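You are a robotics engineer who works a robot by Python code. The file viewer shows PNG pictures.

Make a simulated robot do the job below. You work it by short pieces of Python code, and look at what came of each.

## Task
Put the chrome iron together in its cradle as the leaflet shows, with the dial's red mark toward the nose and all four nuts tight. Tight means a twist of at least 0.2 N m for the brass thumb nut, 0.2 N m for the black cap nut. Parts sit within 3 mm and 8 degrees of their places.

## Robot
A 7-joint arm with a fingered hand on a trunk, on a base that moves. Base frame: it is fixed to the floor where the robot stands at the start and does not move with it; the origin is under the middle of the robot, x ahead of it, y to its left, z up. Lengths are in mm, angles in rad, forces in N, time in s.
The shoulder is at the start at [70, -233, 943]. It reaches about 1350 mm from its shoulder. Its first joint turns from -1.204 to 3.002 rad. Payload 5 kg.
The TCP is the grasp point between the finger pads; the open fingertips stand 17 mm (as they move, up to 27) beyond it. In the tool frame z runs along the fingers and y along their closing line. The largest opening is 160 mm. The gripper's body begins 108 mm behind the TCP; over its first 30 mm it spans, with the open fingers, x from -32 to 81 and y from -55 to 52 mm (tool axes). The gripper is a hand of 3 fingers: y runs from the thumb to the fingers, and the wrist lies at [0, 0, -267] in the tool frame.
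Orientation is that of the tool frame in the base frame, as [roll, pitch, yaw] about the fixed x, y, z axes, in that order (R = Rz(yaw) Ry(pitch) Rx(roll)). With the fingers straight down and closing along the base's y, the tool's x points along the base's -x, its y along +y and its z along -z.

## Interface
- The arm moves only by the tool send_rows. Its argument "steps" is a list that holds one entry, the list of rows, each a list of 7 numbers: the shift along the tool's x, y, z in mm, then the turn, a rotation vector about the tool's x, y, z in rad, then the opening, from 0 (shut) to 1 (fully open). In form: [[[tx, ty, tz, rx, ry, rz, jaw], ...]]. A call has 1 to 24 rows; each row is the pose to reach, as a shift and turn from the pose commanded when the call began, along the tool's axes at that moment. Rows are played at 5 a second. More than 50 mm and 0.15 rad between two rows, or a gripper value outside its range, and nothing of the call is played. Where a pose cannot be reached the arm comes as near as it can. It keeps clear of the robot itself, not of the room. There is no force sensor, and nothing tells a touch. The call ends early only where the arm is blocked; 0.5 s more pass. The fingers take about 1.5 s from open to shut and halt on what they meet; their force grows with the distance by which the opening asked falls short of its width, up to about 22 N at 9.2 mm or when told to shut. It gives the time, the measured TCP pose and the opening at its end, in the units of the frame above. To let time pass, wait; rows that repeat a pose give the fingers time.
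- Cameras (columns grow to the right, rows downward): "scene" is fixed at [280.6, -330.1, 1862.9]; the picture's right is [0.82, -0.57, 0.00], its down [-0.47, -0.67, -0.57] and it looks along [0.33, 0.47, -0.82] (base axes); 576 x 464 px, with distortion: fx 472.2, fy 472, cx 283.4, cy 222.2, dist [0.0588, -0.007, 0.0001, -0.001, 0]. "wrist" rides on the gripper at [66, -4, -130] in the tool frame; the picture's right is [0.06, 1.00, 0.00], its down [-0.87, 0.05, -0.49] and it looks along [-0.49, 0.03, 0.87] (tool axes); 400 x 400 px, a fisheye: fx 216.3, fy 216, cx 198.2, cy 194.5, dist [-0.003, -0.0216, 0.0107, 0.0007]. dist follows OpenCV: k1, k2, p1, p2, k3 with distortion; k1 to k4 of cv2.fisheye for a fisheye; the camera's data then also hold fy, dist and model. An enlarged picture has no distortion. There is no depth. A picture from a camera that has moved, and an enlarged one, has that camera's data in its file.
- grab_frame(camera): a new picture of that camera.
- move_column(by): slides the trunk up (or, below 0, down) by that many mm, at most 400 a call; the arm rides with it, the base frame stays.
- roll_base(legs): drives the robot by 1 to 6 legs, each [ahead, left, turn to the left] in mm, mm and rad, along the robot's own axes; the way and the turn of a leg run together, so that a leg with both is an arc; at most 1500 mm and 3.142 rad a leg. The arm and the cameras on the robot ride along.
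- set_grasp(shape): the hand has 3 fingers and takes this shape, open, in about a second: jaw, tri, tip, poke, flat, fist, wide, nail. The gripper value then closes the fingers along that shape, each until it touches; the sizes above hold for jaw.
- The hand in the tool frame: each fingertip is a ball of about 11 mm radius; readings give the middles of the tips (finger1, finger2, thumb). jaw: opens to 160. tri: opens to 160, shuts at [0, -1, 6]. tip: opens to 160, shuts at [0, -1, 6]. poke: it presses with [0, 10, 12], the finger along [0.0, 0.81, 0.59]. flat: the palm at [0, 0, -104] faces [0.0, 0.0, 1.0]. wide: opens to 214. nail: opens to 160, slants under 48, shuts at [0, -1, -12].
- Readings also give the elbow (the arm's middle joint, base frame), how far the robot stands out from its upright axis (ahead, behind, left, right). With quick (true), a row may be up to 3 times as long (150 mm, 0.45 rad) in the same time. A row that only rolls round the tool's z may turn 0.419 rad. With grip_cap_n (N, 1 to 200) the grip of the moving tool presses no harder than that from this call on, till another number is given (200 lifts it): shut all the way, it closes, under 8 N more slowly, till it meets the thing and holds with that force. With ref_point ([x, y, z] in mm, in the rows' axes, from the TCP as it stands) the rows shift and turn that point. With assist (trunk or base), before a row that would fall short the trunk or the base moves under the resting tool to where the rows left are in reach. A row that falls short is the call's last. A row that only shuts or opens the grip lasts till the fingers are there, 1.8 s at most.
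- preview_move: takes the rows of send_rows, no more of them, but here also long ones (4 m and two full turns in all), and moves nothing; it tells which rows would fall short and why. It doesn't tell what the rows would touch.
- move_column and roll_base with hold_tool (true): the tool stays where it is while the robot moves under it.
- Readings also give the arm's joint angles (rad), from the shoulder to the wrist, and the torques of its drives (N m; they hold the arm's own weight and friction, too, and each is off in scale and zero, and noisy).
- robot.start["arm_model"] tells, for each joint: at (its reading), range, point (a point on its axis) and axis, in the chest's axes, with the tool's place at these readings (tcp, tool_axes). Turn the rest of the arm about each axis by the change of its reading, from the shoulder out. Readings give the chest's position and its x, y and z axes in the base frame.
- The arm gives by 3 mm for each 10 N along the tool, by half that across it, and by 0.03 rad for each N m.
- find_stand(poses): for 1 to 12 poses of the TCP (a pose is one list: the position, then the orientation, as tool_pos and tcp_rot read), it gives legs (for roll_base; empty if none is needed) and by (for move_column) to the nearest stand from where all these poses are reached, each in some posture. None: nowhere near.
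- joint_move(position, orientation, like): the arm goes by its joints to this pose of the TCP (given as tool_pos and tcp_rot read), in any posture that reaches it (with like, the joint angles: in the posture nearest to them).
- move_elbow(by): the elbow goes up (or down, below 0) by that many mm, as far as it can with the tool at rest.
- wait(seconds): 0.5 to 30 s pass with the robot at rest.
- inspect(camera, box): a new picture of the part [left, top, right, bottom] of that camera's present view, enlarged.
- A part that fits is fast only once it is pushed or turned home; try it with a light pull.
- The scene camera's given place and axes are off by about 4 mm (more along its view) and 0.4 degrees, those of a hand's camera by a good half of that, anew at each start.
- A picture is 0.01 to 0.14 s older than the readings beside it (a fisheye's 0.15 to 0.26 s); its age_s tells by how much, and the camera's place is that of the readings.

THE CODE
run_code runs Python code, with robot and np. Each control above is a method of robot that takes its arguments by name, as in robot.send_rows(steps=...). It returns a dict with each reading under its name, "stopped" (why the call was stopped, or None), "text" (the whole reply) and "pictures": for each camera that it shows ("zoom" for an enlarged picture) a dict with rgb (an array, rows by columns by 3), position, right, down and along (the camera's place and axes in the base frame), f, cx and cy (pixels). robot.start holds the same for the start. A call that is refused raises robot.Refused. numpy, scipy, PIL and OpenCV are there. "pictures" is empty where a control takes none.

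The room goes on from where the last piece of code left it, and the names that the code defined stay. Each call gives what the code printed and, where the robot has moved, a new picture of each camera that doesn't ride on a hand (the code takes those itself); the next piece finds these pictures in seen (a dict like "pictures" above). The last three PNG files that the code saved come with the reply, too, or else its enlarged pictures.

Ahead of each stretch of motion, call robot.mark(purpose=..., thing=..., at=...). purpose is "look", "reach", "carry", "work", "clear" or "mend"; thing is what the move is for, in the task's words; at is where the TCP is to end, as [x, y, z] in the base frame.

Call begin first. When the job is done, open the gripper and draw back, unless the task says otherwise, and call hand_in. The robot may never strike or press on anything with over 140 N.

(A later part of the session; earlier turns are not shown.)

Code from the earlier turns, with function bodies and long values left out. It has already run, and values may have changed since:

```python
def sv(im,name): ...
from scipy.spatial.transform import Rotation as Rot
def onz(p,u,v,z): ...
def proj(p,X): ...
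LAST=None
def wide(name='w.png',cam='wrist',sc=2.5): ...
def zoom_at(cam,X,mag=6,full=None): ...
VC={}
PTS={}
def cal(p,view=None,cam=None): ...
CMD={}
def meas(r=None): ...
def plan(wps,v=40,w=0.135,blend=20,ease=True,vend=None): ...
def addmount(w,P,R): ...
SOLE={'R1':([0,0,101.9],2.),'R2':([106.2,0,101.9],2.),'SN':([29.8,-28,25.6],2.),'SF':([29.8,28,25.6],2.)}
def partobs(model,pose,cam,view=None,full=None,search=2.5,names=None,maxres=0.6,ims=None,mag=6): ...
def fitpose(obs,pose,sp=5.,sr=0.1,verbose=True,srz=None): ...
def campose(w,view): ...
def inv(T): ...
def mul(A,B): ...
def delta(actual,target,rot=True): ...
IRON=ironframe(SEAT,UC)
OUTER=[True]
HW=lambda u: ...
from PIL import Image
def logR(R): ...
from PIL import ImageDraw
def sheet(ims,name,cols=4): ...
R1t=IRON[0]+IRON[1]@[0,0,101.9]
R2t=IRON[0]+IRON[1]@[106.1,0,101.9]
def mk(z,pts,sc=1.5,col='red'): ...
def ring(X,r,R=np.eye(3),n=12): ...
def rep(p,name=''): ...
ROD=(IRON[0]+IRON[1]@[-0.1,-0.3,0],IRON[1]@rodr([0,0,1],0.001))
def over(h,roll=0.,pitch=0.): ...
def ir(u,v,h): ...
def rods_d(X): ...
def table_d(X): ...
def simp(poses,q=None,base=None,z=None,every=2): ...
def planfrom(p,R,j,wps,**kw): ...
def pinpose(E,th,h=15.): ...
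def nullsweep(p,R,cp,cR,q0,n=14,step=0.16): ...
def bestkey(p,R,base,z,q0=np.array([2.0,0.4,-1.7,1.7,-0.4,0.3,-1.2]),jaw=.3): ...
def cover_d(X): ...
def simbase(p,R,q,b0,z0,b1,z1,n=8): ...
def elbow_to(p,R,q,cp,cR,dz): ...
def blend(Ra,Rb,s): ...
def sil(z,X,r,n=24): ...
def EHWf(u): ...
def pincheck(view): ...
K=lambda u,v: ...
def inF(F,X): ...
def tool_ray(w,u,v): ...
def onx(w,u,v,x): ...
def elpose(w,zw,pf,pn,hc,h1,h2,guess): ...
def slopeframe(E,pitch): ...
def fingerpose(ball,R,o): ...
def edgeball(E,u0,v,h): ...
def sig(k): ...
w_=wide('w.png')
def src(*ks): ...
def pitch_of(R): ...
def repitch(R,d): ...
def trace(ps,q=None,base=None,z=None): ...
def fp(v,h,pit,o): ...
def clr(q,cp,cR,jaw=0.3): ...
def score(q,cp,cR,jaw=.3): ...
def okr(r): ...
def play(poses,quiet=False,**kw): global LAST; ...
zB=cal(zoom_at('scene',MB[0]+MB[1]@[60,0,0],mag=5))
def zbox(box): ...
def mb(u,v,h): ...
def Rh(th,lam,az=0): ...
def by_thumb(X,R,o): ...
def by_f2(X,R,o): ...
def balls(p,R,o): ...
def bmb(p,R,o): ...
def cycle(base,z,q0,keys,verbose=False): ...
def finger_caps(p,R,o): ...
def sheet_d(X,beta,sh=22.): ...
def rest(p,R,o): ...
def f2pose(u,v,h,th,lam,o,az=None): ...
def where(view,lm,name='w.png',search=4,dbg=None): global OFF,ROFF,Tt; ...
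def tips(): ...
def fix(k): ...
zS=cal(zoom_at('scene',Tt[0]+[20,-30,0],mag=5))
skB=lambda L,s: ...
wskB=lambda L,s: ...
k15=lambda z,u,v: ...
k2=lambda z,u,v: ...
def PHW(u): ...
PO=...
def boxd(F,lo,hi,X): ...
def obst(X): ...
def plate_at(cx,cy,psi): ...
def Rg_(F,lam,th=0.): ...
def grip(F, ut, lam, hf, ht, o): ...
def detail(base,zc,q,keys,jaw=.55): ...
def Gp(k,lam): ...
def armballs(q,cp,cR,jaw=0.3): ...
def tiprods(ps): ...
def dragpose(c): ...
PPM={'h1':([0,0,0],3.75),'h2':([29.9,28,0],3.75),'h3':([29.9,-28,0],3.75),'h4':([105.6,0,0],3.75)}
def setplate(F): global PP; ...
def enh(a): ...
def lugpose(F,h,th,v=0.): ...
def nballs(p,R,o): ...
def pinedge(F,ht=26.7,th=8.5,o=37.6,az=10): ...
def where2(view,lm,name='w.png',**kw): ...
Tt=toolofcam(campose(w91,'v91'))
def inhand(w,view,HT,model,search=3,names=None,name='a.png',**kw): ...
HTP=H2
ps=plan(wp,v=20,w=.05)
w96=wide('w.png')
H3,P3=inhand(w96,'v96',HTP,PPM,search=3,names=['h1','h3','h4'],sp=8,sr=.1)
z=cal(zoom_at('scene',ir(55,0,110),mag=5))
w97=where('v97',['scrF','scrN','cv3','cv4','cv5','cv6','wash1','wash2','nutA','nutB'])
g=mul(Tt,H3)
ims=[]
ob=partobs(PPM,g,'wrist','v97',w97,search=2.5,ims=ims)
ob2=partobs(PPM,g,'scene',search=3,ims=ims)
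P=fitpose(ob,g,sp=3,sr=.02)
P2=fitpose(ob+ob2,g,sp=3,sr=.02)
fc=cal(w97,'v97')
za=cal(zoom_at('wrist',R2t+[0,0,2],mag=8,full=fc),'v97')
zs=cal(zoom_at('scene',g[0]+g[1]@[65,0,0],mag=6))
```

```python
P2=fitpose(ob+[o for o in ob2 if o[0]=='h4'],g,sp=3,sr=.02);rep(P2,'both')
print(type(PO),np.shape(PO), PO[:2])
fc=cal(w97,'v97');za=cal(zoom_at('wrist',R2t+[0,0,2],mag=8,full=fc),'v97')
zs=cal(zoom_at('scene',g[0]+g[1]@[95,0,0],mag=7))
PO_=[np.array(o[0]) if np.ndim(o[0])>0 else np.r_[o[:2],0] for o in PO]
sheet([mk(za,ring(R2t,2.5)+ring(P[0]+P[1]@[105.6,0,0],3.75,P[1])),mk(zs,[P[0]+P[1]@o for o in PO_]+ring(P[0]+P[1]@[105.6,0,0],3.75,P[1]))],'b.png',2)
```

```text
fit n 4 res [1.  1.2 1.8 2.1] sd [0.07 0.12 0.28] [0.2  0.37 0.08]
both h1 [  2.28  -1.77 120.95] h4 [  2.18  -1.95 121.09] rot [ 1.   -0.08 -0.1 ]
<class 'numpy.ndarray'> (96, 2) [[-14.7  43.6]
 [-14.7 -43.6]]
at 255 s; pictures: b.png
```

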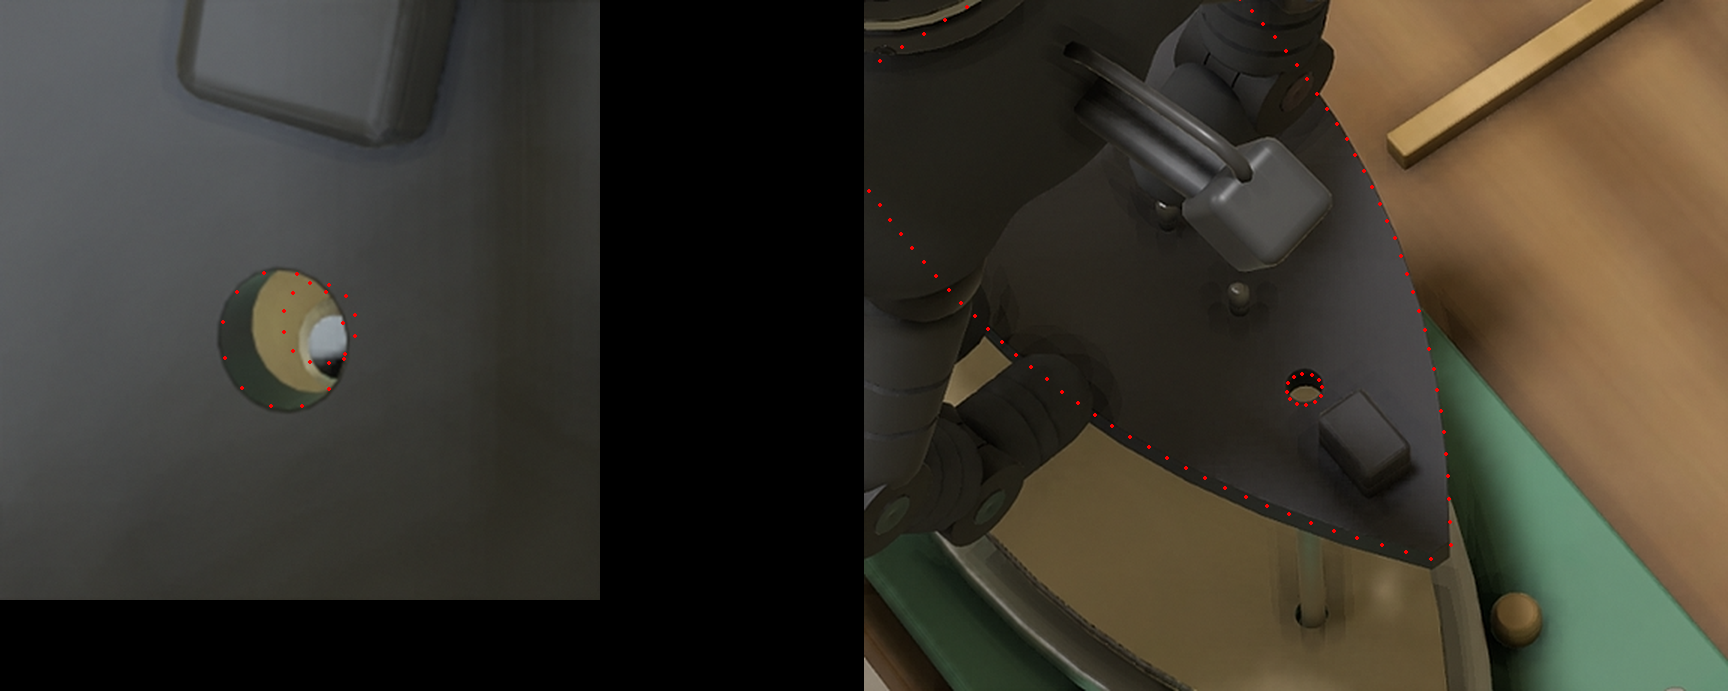

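```python
print(campose(w97,'v97')[0],R1t,R2t)
za=cal(zoom_at('wrist',R2t,mag=16,full=fc),'v97')
a=mk(za,ring(R2t,2.5),sc=1.4);b=mk(dict(za,rgb=enh(za['rgb'])),ring(ir(106.1,0,5.2),3.75)+ring(ir(106.1,0,50),2.5),sc=1.4)
sheet([a,b],'b.png',2)
```

```text
[ 503.26   70.26 1068.85] [526.86 202.84 921.35] [532.2   96.87 921.35]
at 255 s; pictures: b.png
```

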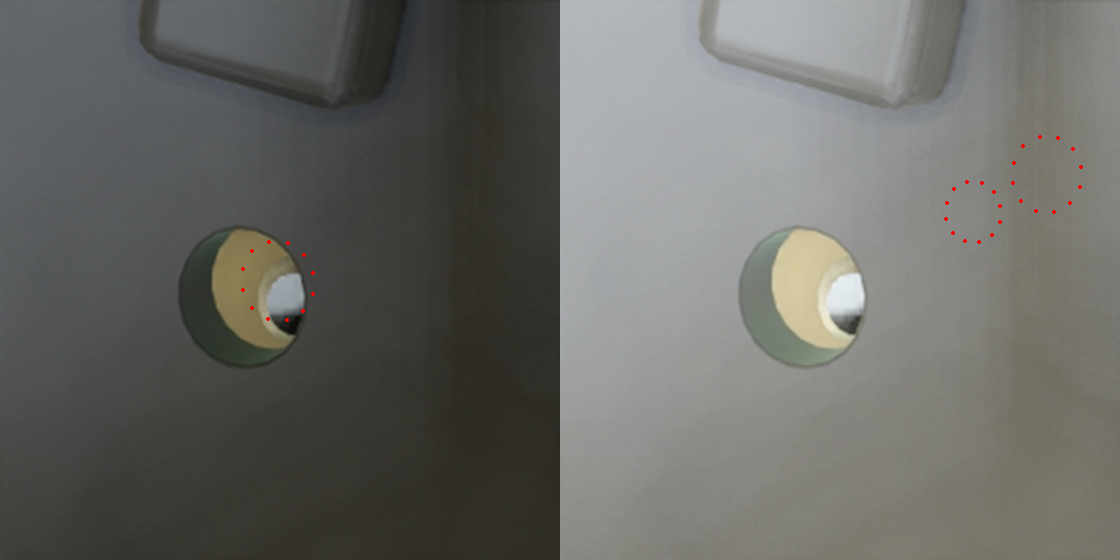

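```python
zs=cal(zoom_at('scene',ir(106.1,0,25),mag=16))
a=mk(zs,ring(ir(106.1,0,5.2),2.5)+ring(ir(106.1,0,30),2.5)+ring(ir(106.1,0,50),2.5),sc=1.5)
zs2=cal(zoom_at('scene',P[0]+P[1]@[105.6,0,0],mag=16))
b=mk(zs2,ring(P[0]+P[1]@[105.6,0,0],3.75,P[1]),sc=1.5)
sheet([a,b],'b.png',2)
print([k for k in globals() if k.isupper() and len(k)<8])
print(onz(za,(295+.5)/1.4-.5,(299+.5)/1.4-.5,R2t[2]-1)-R2t, za['rgb'].shape)
```

```text
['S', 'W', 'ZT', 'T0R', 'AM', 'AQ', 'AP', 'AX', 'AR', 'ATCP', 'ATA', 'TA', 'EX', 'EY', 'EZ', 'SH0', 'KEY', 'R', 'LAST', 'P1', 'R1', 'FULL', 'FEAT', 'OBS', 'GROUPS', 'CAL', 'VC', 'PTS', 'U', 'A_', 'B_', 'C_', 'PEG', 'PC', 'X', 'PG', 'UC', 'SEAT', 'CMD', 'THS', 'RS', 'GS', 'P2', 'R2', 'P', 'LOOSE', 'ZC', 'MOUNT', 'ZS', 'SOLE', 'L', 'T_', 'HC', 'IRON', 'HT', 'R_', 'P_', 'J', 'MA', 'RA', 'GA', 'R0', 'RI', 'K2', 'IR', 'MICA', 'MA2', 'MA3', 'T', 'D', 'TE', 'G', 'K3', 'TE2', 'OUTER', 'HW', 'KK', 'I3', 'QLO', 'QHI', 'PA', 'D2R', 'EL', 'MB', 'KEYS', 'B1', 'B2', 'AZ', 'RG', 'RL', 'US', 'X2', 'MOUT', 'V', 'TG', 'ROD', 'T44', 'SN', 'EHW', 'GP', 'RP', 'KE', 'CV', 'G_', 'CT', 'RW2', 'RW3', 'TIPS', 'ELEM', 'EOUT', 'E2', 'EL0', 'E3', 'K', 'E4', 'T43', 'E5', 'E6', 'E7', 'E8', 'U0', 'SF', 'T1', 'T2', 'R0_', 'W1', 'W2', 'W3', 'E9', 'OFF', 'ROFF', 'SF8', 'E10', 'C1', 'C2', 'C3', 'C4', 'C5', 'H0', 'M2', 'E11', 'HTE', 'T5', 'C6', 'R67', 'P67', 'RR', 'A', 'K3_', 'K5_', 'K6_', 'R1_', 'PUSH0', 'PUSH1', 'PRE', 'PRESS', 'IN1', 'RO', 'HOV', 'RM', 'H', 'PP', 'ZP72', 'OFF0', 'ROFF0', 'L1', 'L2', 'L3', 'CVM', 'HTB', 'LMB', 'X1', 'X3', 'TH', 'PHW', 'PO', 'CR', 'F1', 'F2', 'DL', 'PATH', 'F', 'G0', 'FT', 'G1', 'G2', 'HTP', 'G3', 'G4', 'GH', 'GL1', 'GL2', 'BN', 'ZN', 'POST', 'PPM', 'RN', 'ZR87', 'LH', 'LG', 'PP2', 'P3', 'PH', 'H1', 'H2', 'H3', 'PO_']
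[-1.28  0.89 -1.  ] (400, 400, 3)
at 255 s; pictures: b.png
```

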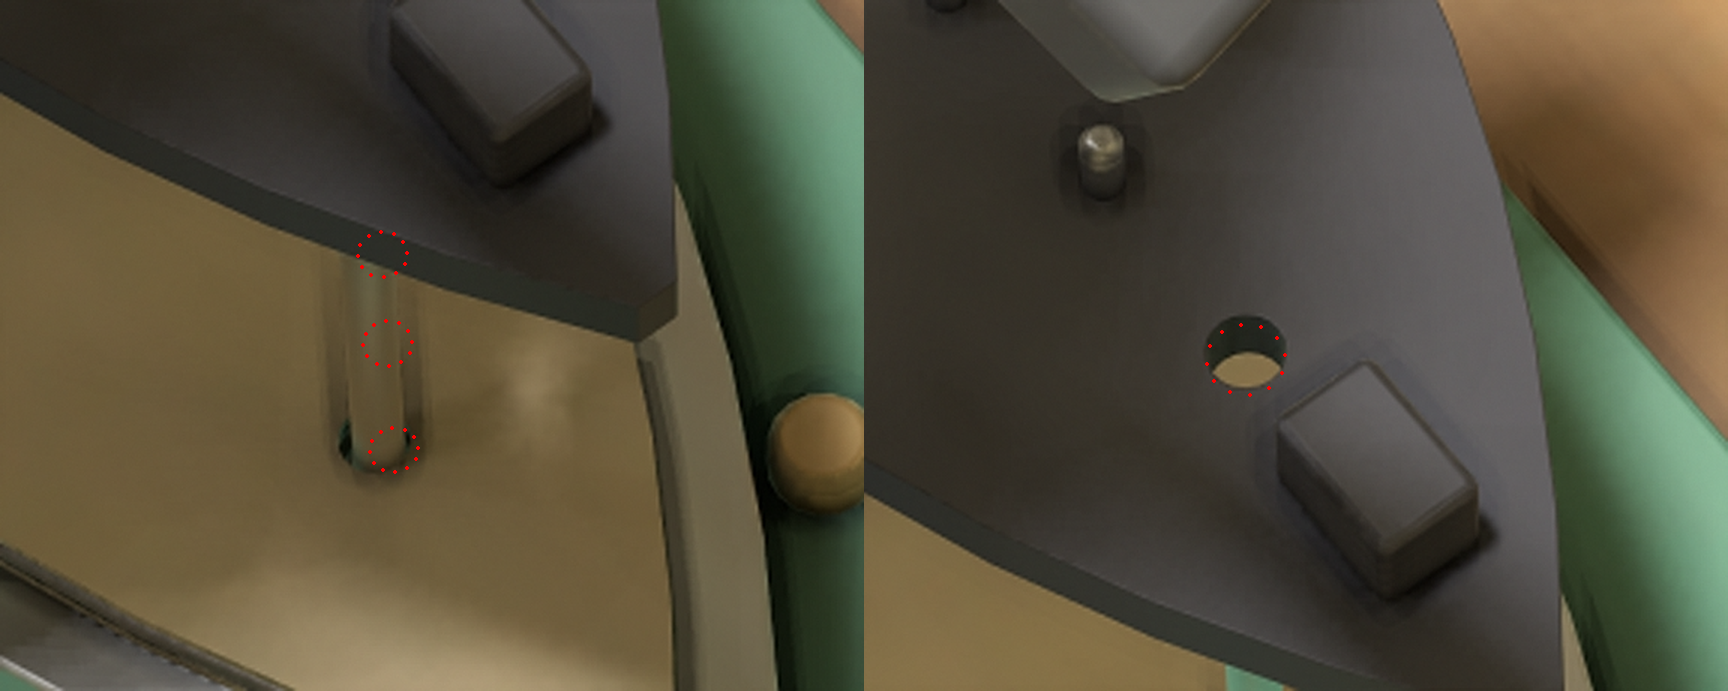

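```python
zs=cal(zoom_at('scene',ir(20,0,25),mag=6))
pts=ring(ir(0,0,5.2),2.5)+ring(R1t,2.5)+ring(ir(29.8,-28,25.6),2.5)+ring(ir(29.8,28,25.6),2.5)+ring(ir(-27.9,-16,26.6),2)+ring(ir(-27.9,16,26.6),2)+ring(ir(106.1,0,5.2),2.5)
a=mk(zs,pts,sc=1.6)
zw=cal(zoom_at('wrist',ir(130,-25,0),mag=4,full=fc),'v97')
print(type(SOLE), SOLE if not hasattr(SOLE,'shape') else SOLE.shape, type(HW),type(OUTER))
sheet([a,mk(zw,[],sc=1.3)],'b.png',2)
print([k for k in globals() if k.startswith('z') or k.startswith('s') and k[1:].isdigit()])
```

```text
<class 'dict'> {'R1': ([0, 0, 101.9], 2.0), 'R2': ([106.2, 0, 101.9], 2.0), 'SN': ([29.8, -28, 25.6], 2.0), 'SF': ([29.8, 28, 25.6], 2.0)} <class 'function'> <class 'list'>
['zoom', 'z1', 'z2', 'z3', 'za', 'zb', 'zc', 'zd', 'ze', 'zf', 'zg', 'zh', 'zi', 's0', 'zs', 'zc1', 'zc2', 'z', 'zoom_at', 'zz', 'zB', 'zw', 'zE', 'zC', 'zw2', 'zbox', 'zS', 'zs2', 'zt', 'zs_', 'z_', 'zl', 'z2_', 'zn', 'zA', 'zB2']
at 255 s; pictures: b.png
```

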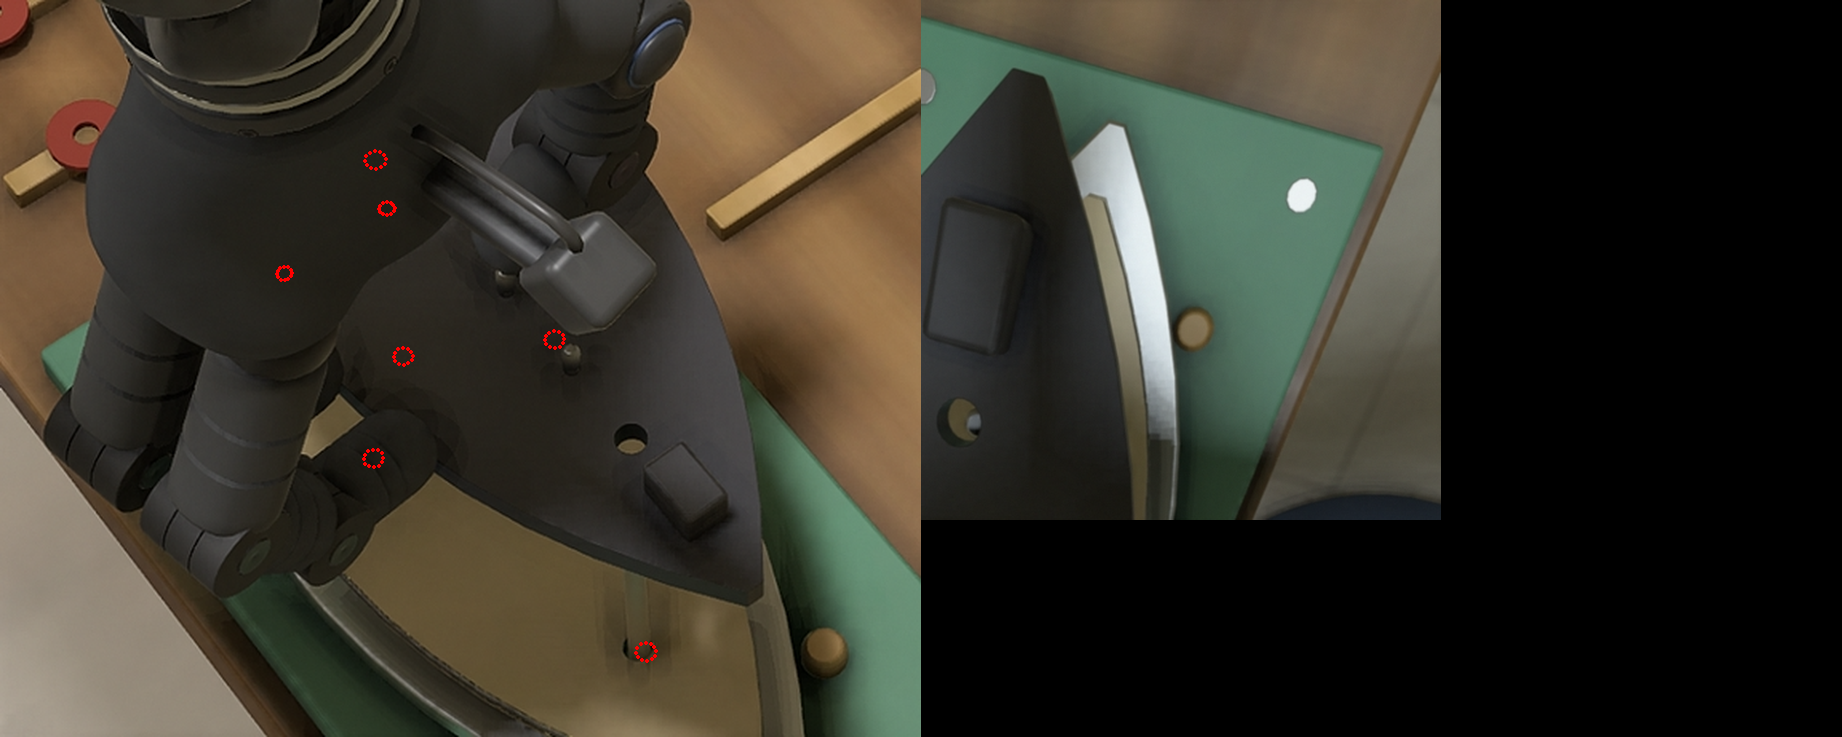

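```python
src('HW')
print(len(OUTER),OUTER[:2])
def isz(o): return isinstance(o,dict) and 'rgb' in o
c=[]
for k,v in list(globals().items()):
    L_=[v] if isz(v) else (list(v) if isinstance(v,(list,tuple)) and len(v) and isz(v[0]) else (list(v.values()) if isinstance(v,dict) and len(v) and isz(list(v.values())[0]) else []))
    for i,z_0 in enumerate(L_):
        try:
            q=cal(z_0) if z_0['position'][2]>1800 else z_0
            u,v_=proj(q,R1t);H_,W_=z_0['rgb'].shape[:2]
            if 0<u<W_ and 0<v_<H_: c.append((k,i,int(z_0['f']),z_0['position'][2]>1800))
        except Exception as e: pass
print(c)
```

```text
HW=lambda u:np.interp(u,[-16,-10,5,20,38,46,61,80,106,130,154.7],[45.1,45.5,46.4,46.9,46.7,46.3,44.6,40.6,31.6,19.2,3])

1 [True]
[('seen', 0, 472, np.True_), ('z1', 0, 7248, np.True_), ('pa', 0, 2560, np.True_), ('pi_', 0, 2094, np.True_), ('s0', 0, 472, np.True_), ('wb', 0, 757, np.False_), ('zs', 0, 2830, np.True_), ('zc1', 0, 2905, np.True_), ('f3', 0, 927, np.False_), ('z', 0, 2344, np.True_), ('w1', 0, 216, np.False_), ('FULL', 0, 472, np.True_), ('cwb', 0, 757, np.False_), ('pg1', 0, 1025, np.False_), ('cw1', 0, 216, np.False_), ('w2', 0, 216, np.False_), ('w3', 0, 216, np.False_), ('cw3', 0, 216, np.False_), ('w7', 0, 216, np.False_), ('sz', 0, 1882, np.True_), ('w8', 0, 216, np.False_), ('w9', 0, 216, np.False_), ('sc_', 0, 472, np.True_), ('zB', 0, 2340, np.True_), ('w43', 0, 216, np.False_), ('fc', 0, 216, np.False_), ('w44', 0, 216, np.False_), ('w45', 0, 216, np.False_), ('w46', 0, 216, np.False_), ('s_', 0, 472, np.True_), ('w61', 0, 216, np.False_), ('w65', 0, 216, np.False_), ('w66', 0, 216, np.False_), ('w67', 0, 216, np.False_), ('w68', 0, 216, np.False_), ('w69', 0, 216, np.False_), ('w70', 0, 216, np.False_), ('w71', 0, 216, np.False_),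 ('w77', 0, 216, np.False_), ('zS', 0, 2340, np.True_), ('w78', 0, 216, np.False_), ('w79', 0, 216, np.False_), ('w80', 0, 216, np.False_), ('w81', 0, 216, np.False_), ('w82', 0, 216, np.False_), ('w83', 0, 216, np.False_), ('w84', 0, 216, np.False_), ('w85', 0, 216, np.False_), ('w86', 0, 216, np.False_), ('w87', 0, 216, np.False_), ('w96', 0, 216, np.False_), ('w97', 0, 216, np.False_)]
at 255 s; pictures: none, as the robot has not moved
```

```python
pts=ring(ir(0,0,5.2),2.5,n=8)+ring(R1t,2.5,n=8)+ring(R2t,2.5,n=8)+ring(ir(29.8,-28,25.6),2.5,n=8)+ring(ir(29.8,28,25.6),2.5,n=8)+ring(ir(106.1,0,5.2),2.5,n=8)
sheet([mk(cal(q),pts,sc=1.6) for q in (zS,zB)],'b.png',2)
```

```text
at 255 s; pictures: b.png
```

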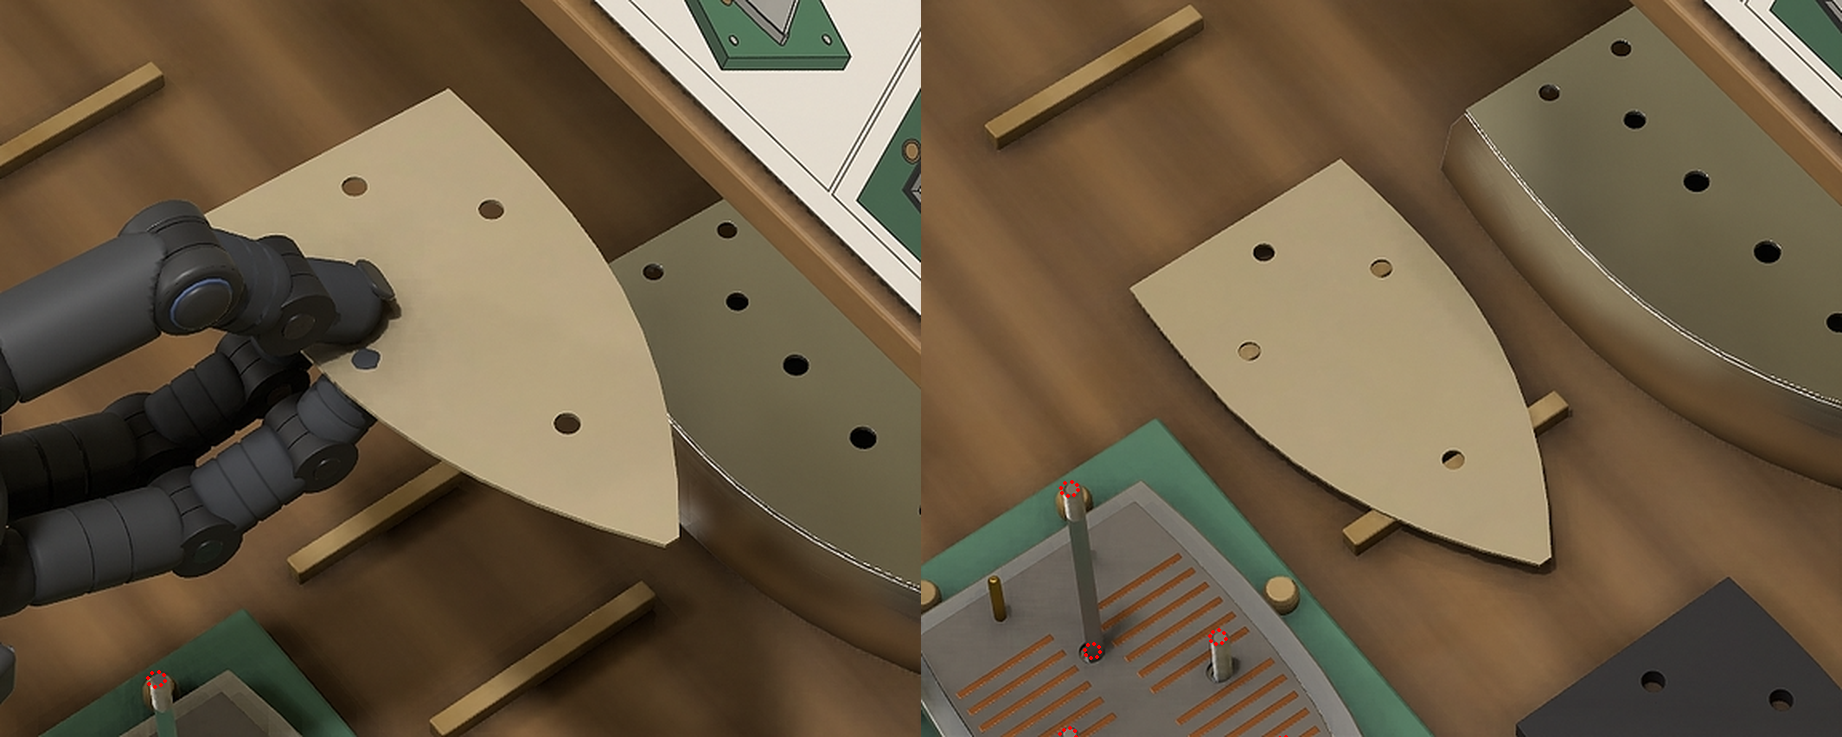

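```python
print([k for k in VC if k.startswith('v8') or k.startswith('v9')])
ims=[]
for nm in ['w82','w83','w84','w85','w86','w87']:
    w=globals()[nm];v='v'+nm[1:];c=cal(w,v)
    print(nm,v in VC,np.round(c['position']))
    for X in (R1t,ir(0,0,5.2),ir(-27.9,-16,26.6)):
        u,v_=proj(c,X);r=12;sc=10
        l,t=int(u)-r,int(v_)-r
        im=Image.fromarray(w['rgb']).crop((l,t,l+2*r,t+2*r)).resize((2*r*sc,2*r*sc),Image.BICUBIC);d=ImageDraw.Draw(im)
        for Y in ring(X,2.5,n=8):
            a,b=proj(c,Y);a=(a-l+.5)*sc;b=(b-t+.5)*sc;d.ellipse([a-1,b-1,a+1,b+1],fill='red')
        d.text((2,2),nm,fill='yellow');ims.append(np.array(im))
sheet(ims,'b.png',6)
```

```text
['v81', 'v83', 'v84', 'v85', 'v87', 'v88', 'v89', 'v90', 'v91', 'v92', 'v93', 'v94', 'v95', 'v96', 'v97']
w82 False [ 476.  -74. 1065.]
w83 True [ 693. -102.  894.]
w84 True [689. -98. 885.]
w85 True [692. -98. 886.]
w86 False [ 596. -145.  885.]
w87 True [ 613. -101. 1007.]
at 255 s; pictures: b.png
```

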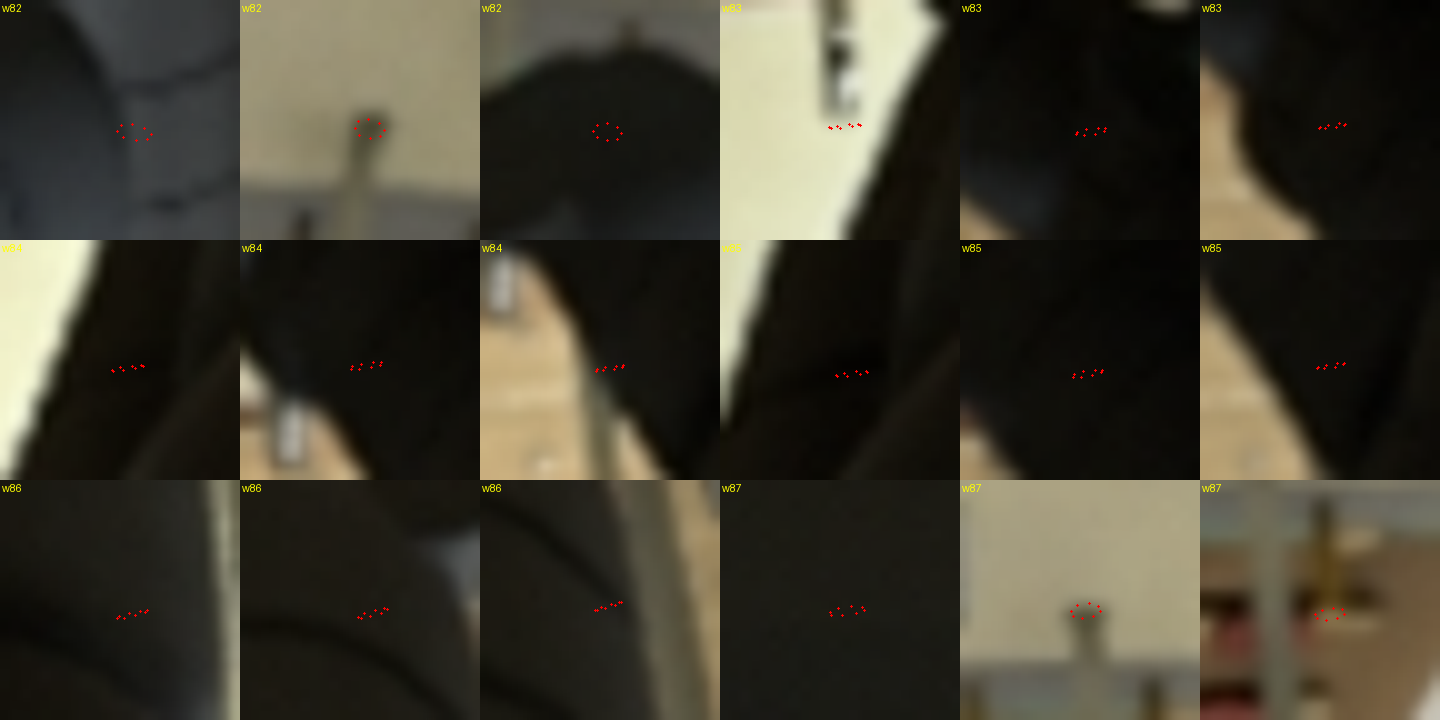

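```python
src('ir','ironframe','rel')
print(IRON,ROD)
R1t_old,R2t_old=R1t.copy(),R2t.copy();IRON_old=IRON
R1t=R1t+[-.35,.93,0];R2t=R2t+[-1.28,.89,0]
def mkframe(a,b,z):
    u=np.r_[(b-a)[:2],0];u/=np.linalg.norm(u);return (np.r_[a[:2],z],np.stack([u,np.cross([0,0,1.],u),[0,0,1.]],1))
IRON=ROD=mkframe(R1t,R2t,ROD[0][2])
print(IRON);rep(P,'wrist');rep(P2,'both')
```

```text
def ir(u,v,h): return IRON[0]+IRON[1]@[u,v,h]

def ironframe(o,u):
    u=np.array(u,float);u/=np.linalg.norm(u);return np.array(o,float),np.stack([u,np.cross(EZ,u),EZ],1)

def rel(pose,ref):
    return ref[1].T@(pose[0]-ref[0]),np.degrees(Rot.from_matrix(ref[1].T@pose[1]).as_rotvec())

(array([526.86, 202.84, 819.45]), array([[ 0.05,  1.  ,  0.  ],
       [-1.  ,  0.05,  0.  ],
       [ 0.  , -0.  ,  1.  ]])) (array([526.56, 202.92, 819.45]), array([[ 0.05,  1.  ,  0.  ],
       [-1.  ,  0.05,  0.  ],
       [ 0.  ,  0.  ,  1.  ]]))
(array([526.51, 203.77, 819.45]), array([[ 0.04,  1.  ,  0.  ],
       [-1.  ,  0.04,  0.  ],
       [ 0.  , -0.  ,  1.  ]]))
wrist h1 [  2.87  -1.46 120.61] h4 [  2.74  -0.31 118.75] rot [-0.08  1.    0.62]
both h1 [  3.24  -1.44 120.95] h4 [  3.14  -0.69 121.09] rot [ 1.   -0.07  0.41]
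at 255 s; pictures: none, as the robot has not moved
```

```python
H3=mul(inv(Tt),P)
Pm=(P[0],Rot.from_rotvec(-np.radians(0.3)*IRON[1][:,1]).as_matrix()@P[1])
p,R=delta(Pm,over(114))
print(p-CMD['p'],np.degrees(logR(R@CMD['R'].T)))
ps=plan([(p,R,None)],v=6);play(ps+[ps[-1]]*2)
def platecheck(view):
    global w_,fc,P
    w_=where(view,['scrF','scrN','cv3','cv4','cv5','cv6','wash1','nutA','nutB'])
    g=mul(Tt,H3);ims=[];ob=partobs(PPM,g,'wrist',view,w_,search=2.5,ims=ims,names=['h1','h3','h4'])
    P=fitpose(ob,g,sp=3,sr=.02);rep(g,'pred');rep(P,'wrist')
    fc=cal(w_,view);za=cal(zoom_at('wrist',R2t,mag=16,full=fc),view)
    zs=cal(zoom_at('scene',P[0]+P[1]@[105.6,0,0],mag=16))
    sheet([mk(za,ring(R2t,2.5)+ring(P[0]+P[1]@[105.6,0,0],3.75,P[1]),sc=1.4),mk(zs,ring(P[0]+P[1]@[105.6,0,0],3.75,P[1]),sc=1.2)],'b.png',2)
platecheck('v98')
```

```text
[ 0.67  3.13 -5.89] [-0.7  -0.11 -0.62]
t 255.6 pos [511.8, 144.0, 936.3] rot [-2.958, -0.007, -1.349] open 35.0 stopped None
  q [ 2.71  0.29 -1.82  1.94 -0.98  0.91 -0.74] elbow [21.9, -32.5, 1291.8] base [80.6, 439.0, -0.845] chest z 794.8 shelf: 295.0 211.0 185.0
  err [ 5.05 -2.69 -0.66] [ 0.05 -0.13  0.2 ] {'shelf': 132, 'wall': 288, 'rods': 81, 'table': 166, 'back': 191, 'cover': 246}
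loc v98 ['scrF', 'scrN', 'cv3', 'cv4', 'cv5', 'cv6', 'wash1', 'nutA', 'nutB'] res [0.2 0.1 0.1 0.1 0.2 0.1 0.1 0.1 0.1] world corr [-0.72 -0.28 -0.41] [ 0.11 -0.21  0.05] sd [0.35 0.4  0.16]
true-cmd [ 4.35 -3.01 -0.96] [ 0.14 -0.28  0.29]
fit n 3 res [0. 0. 0.] sd [0.09 0.16 0.43] [0.44 0.6  0.14]
pred h1 [  0.02   1.49 114.96] h4 [ -0.09   1.73 114.27] rot [0.29 0.38 0.13]
wrist h1 [  0.03   1.5  114.96] h4 [ -0.08   1.7  114.27] rot [0.33 0.37 0.11]
at 256 s; pictures: scene, w.png, dbg.png, b.png
```

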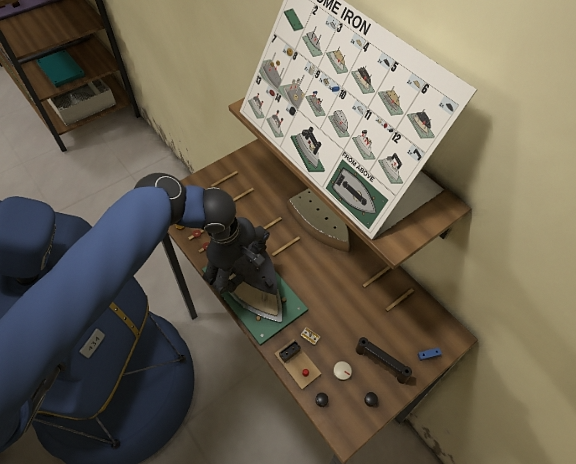

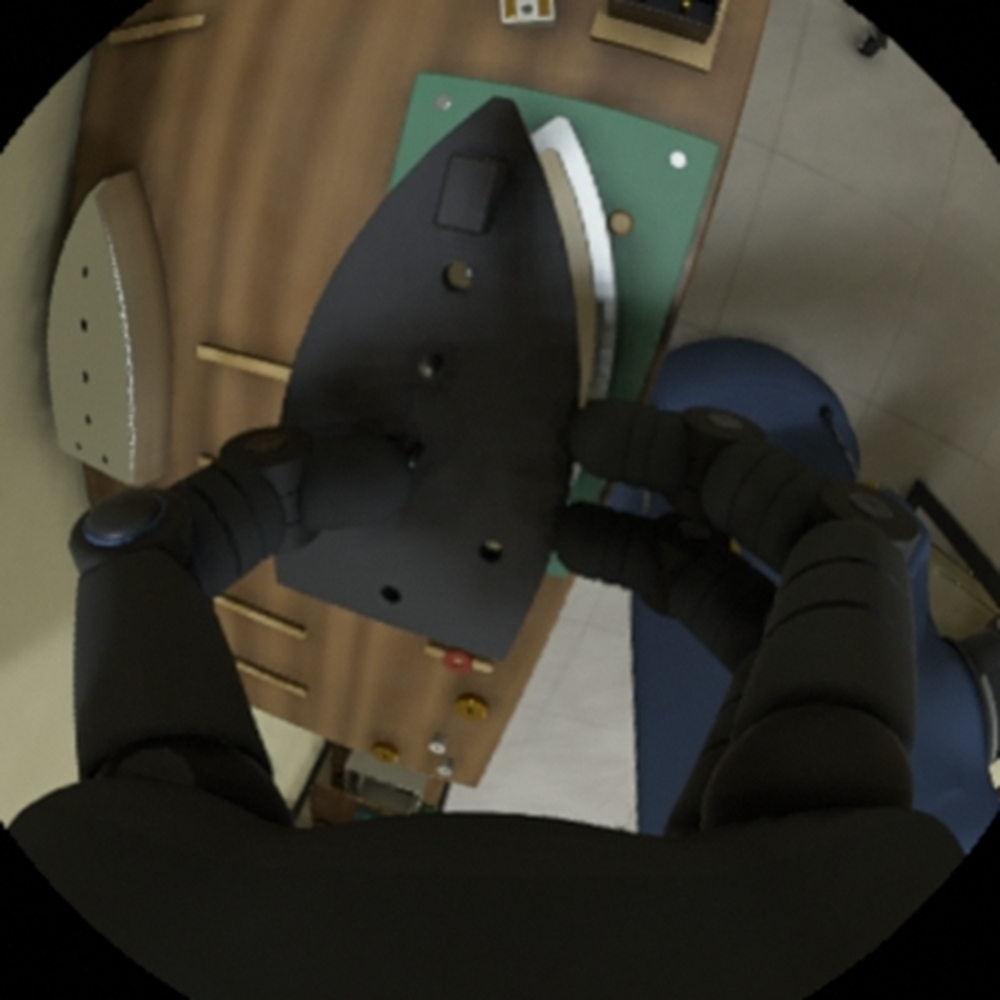

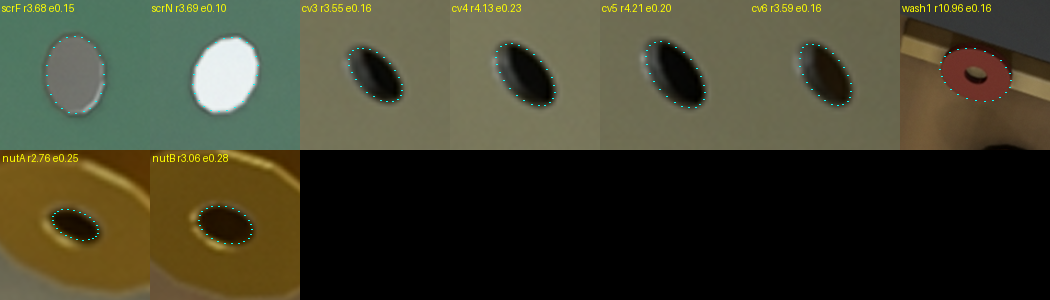

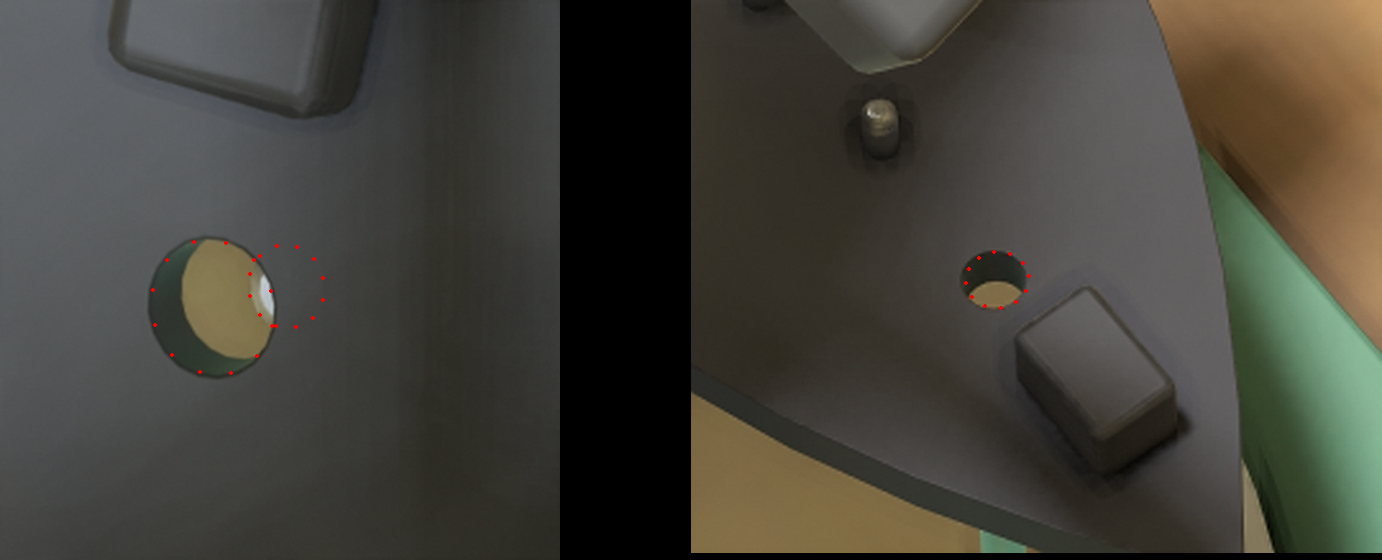

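```python
p,R=delta(P,over(112.3),rot=False)
ps=plan([(p+[0.1,0,0],R,None)],v=6);play(ps+[ps[-1]]*2)
platecheck('v99')
import os
for f in ('w.png','dbg.png'): os.remove(f)
```

```text
t 256.5 pos [509.1, 143.1, 936.8] rot [-2.957, -0.005, -1.348] open 35.0 stopped None
  q [ 2.71  0.29 -1.82  1.95 -0.98  0.91 -0.73] elbow [18.8, -32.9, 1288.3] base [80.6, 439.0, -0.845] chest z 794.8 shelf: 295.0 212.0 187.0
  err [ 3.76 -3.56  2.5 ] [ 0.17 -0.16  0.26] {'shelf': 133, 'wall': 289, 'rods': 80, 'table': 164, 'back': 191, 'cover': 245}
loc v99 ['scrF', 'scrN', 'cv3', 'cv4', 'cv5', 'cv6', 'wash1', 'nutA', 'nutB'] res [0.2 0.1 0.4 0.1 0.1 0.  0.2 0.2 0.3] world corr [-0.87  0.08 -0.99] [ 0.02 -0.23  0.07] sd [0.35 0.4  0.16]
true-cmd [ 3.71 -2.75 -0.7 ] [ 0.12 -0.29  0.3 ]
fit n 3 res [0. 0. 0.] sd [0.09 0.16 0.43] [0.44 0.6  0.14]
pred h1 [ -0.3   -0.55 112.55] h4 [ -0.4   -0.29 111.89] rot [0.3  0.36 0.14]
wrist h1 [ -0.31  -0.53 112.47] h4 [ -0.41  -0.31 111.89] rot [0.34 0.32 0.12]
at 257 s; pictures: scene, b.png
```

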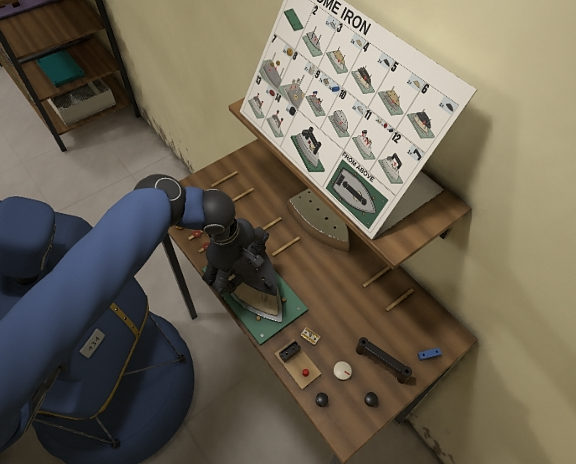

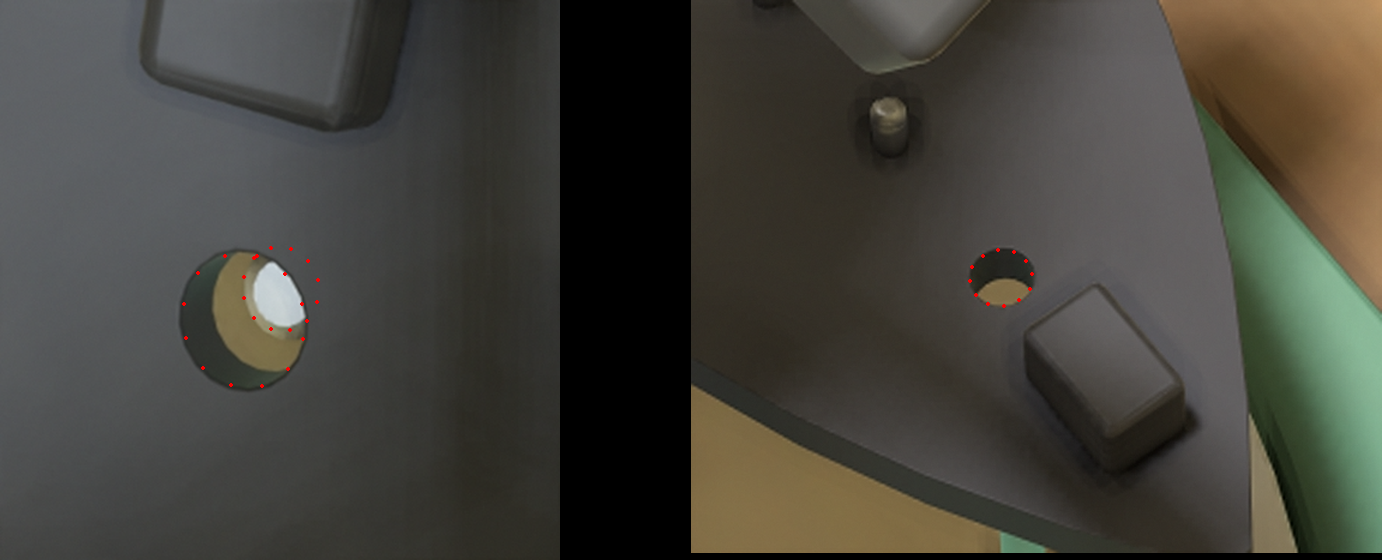

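```python
p=CMD['p']+[0.3,-0.1,-17]
ps=plan([(p,None,None)],v=3);play(ps+[ps[-1]])
platecheck('v100')
for f in ('dbg.png',): os.remove(f)
```

```text
t 258.2 pos [509.0, 145.2, 916.5] rot [-2.957, -0.005, -1.349] open 34.8 stopped None
  q [ 2.69  0.3  -1.81  1.97 -0.97  0.88 -0.71] elbow [21.7, -41.8, 1284.9] base [80.6, 439.0, -0.845] chest z 794.8 shelf: 288.0 208.0 190.0
  err [ 3.36 -1.36 -0.8 ] [ 0.17 -0.16  0.2 ] {'shelf': 141, 'wall': 289, 'rods': 65, 'table': 147, 'back': 192, 'cover': 234}
loc v100 ['scrF', 'scrN', 'cv3', 'cv4', 'cv5', 'cv6', 'wash1', 'nutA', 'nutB'] res [0.2 0.2 0.2 0.1 0.1 0.1 0.1 0.2 0.1] world corr [-0.4  -0.15  0.07] [-0.02 -0.1   0.04] sd [0.31 0.37 0.16]
true-cmd [ 4.21 -2.39 -0.65] [ 0.12 -0.24  0.33]
fit n 3 res [0. 0. 0.] sd [0.09 0.16 0.43] [0.44 0.6  0.14]
pred h1 [-0.53  0.23 95.58] h4 [-0.63  0.55 94.92] rot [0.25 0.36 0.17]
wrist h1 [-0.4   0.32 95.74] h4 [-0.5   0.39 94.82] rot [0.29 0.5  0.04]
at 258 s; pictures: scene, w.png, b.png
```

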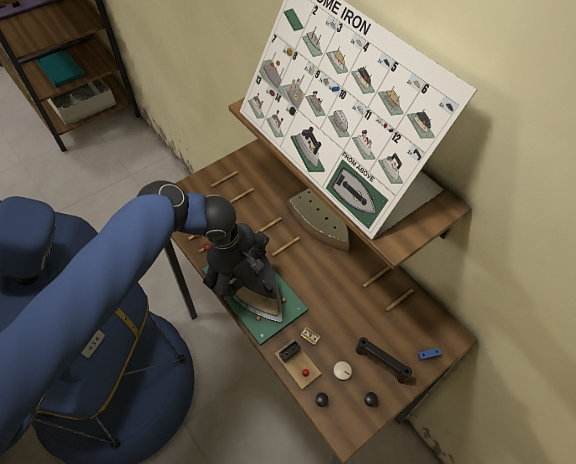

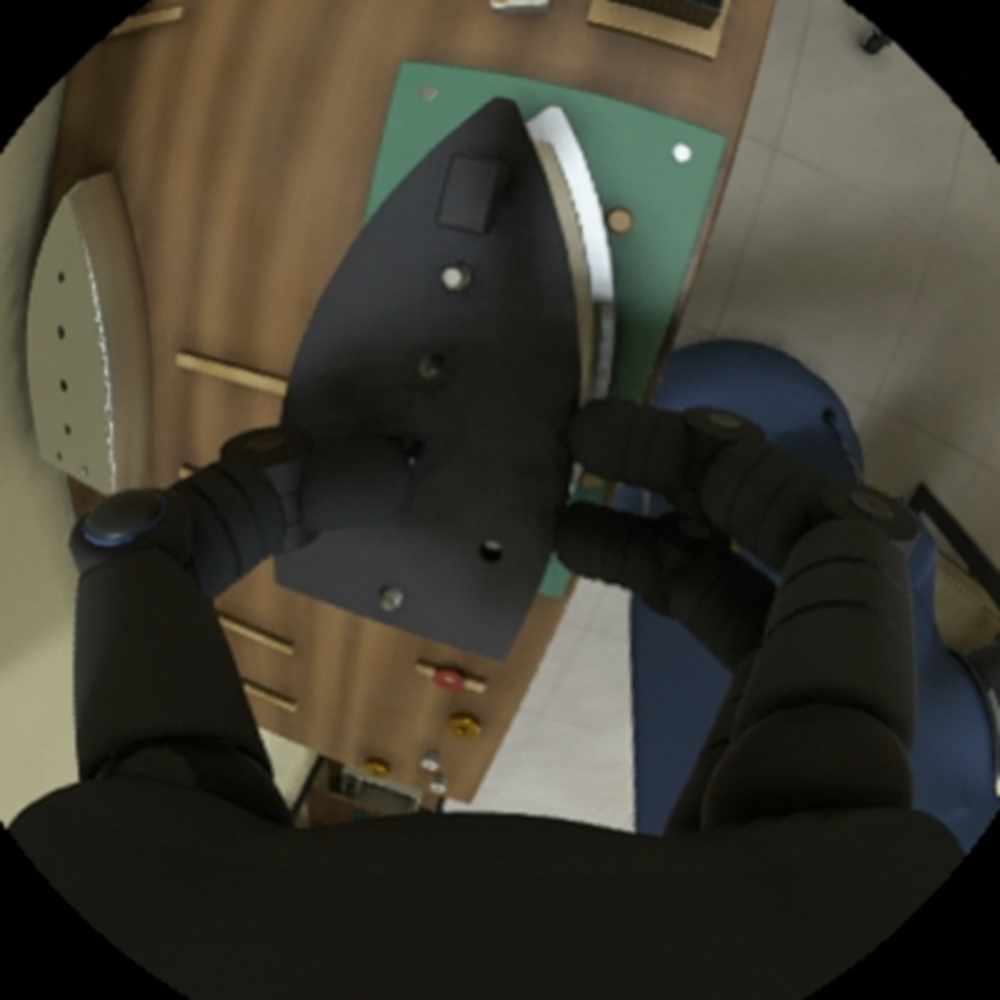

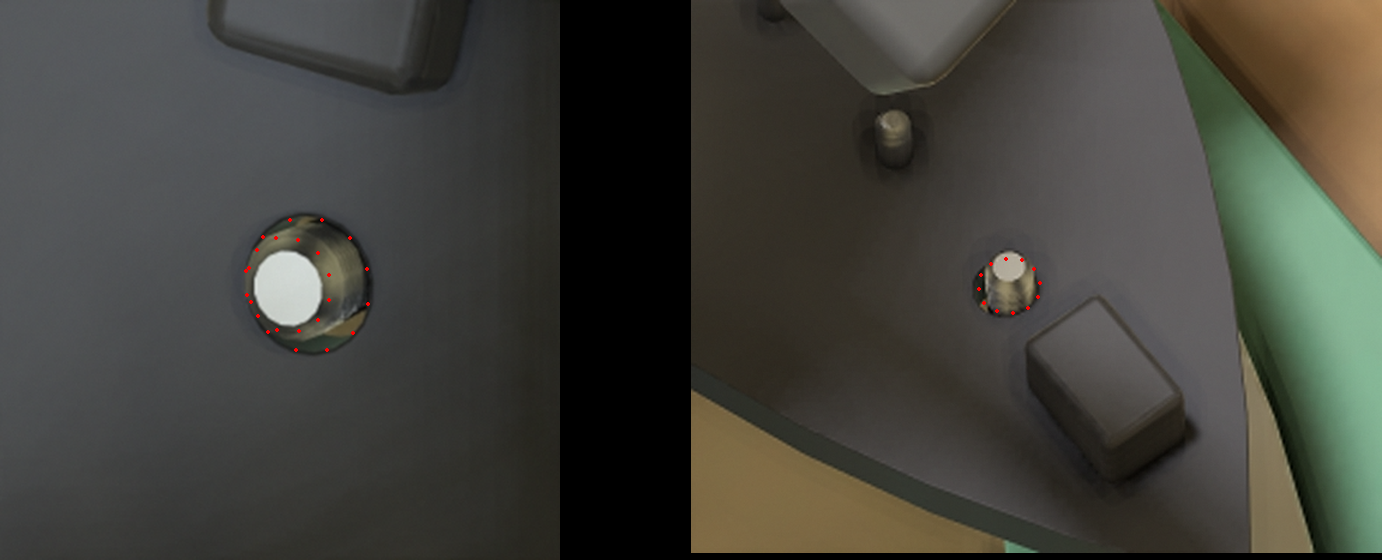

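```python
p=CMD['p']+[-0.1,-0.3,-56]
ps=plan([(p,None,None)],v=6);play(ps+[ps[-1]])
def platecheck2(view,lm=('scrF','scrN','cv3','cv4','cv5','cv6','wash1','nutA','nutB')):
    global w_,fc,P
    w_=where(view,list(lm))
    g=mul(Tt,H3);rep(g,'pred');fc=cal(w_,view)
    ims=[]
    for L in ([0,0,0],[29.9,-28,0],[105.6,0,0]):
        X=g[0]+g[1]@L;z=cal(zoom_at('wrist',X,mag=10,full=fc),view);ims.append(mk(z,ring(X,3.75,g[1]),sc=1.3))
    sheet(ims,'b.png',3);P=g
platecheck2('v101');os.remove('dbg.png')
```

```text
t 260.7 pos [510.1, 143.4, 860.3] rot [-2.957, -0.005, -1.349] open 34.7 stopped None
  q [ 2.62  0.3  -1.81  2.05 -0.94  0.78 -0.65] elbow [40.9, -64.4, 1265.7] base [80.6, 439.0, -0.845] chest z 794.9 shelf: 276.0 203.0 200.0
  err [ 4.56 -2.86 -1.  ] [ 0.17 -0.16  0.2 ] {'shelf': 157, 'wall': 289, 'rods': 37, 'table': 91, 'back': 198, 'cover': 203}
loc v101 ['scrF', 'scrN', 'cv3', 'cv4', 'wash1', 'nutA', 'nutB'] res [0.5 0.3 0.2 0.2 0.5 6.6 0.3] world corr [-1.15  0.03  1.88] [ 0.02 -0.26  0.09] sd [0.23 0.32 0.14]
true-cmd [ 3.86 -1.49  1.08] [ 0.13 -0.29  0.25]
pred h1 [-1.12 -0.12 41.34] h4 [-1.22  0.05 40.66] rot [0.3  0.37 0.09]
at 261 s; pictures: scene, w.png, b.png
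```

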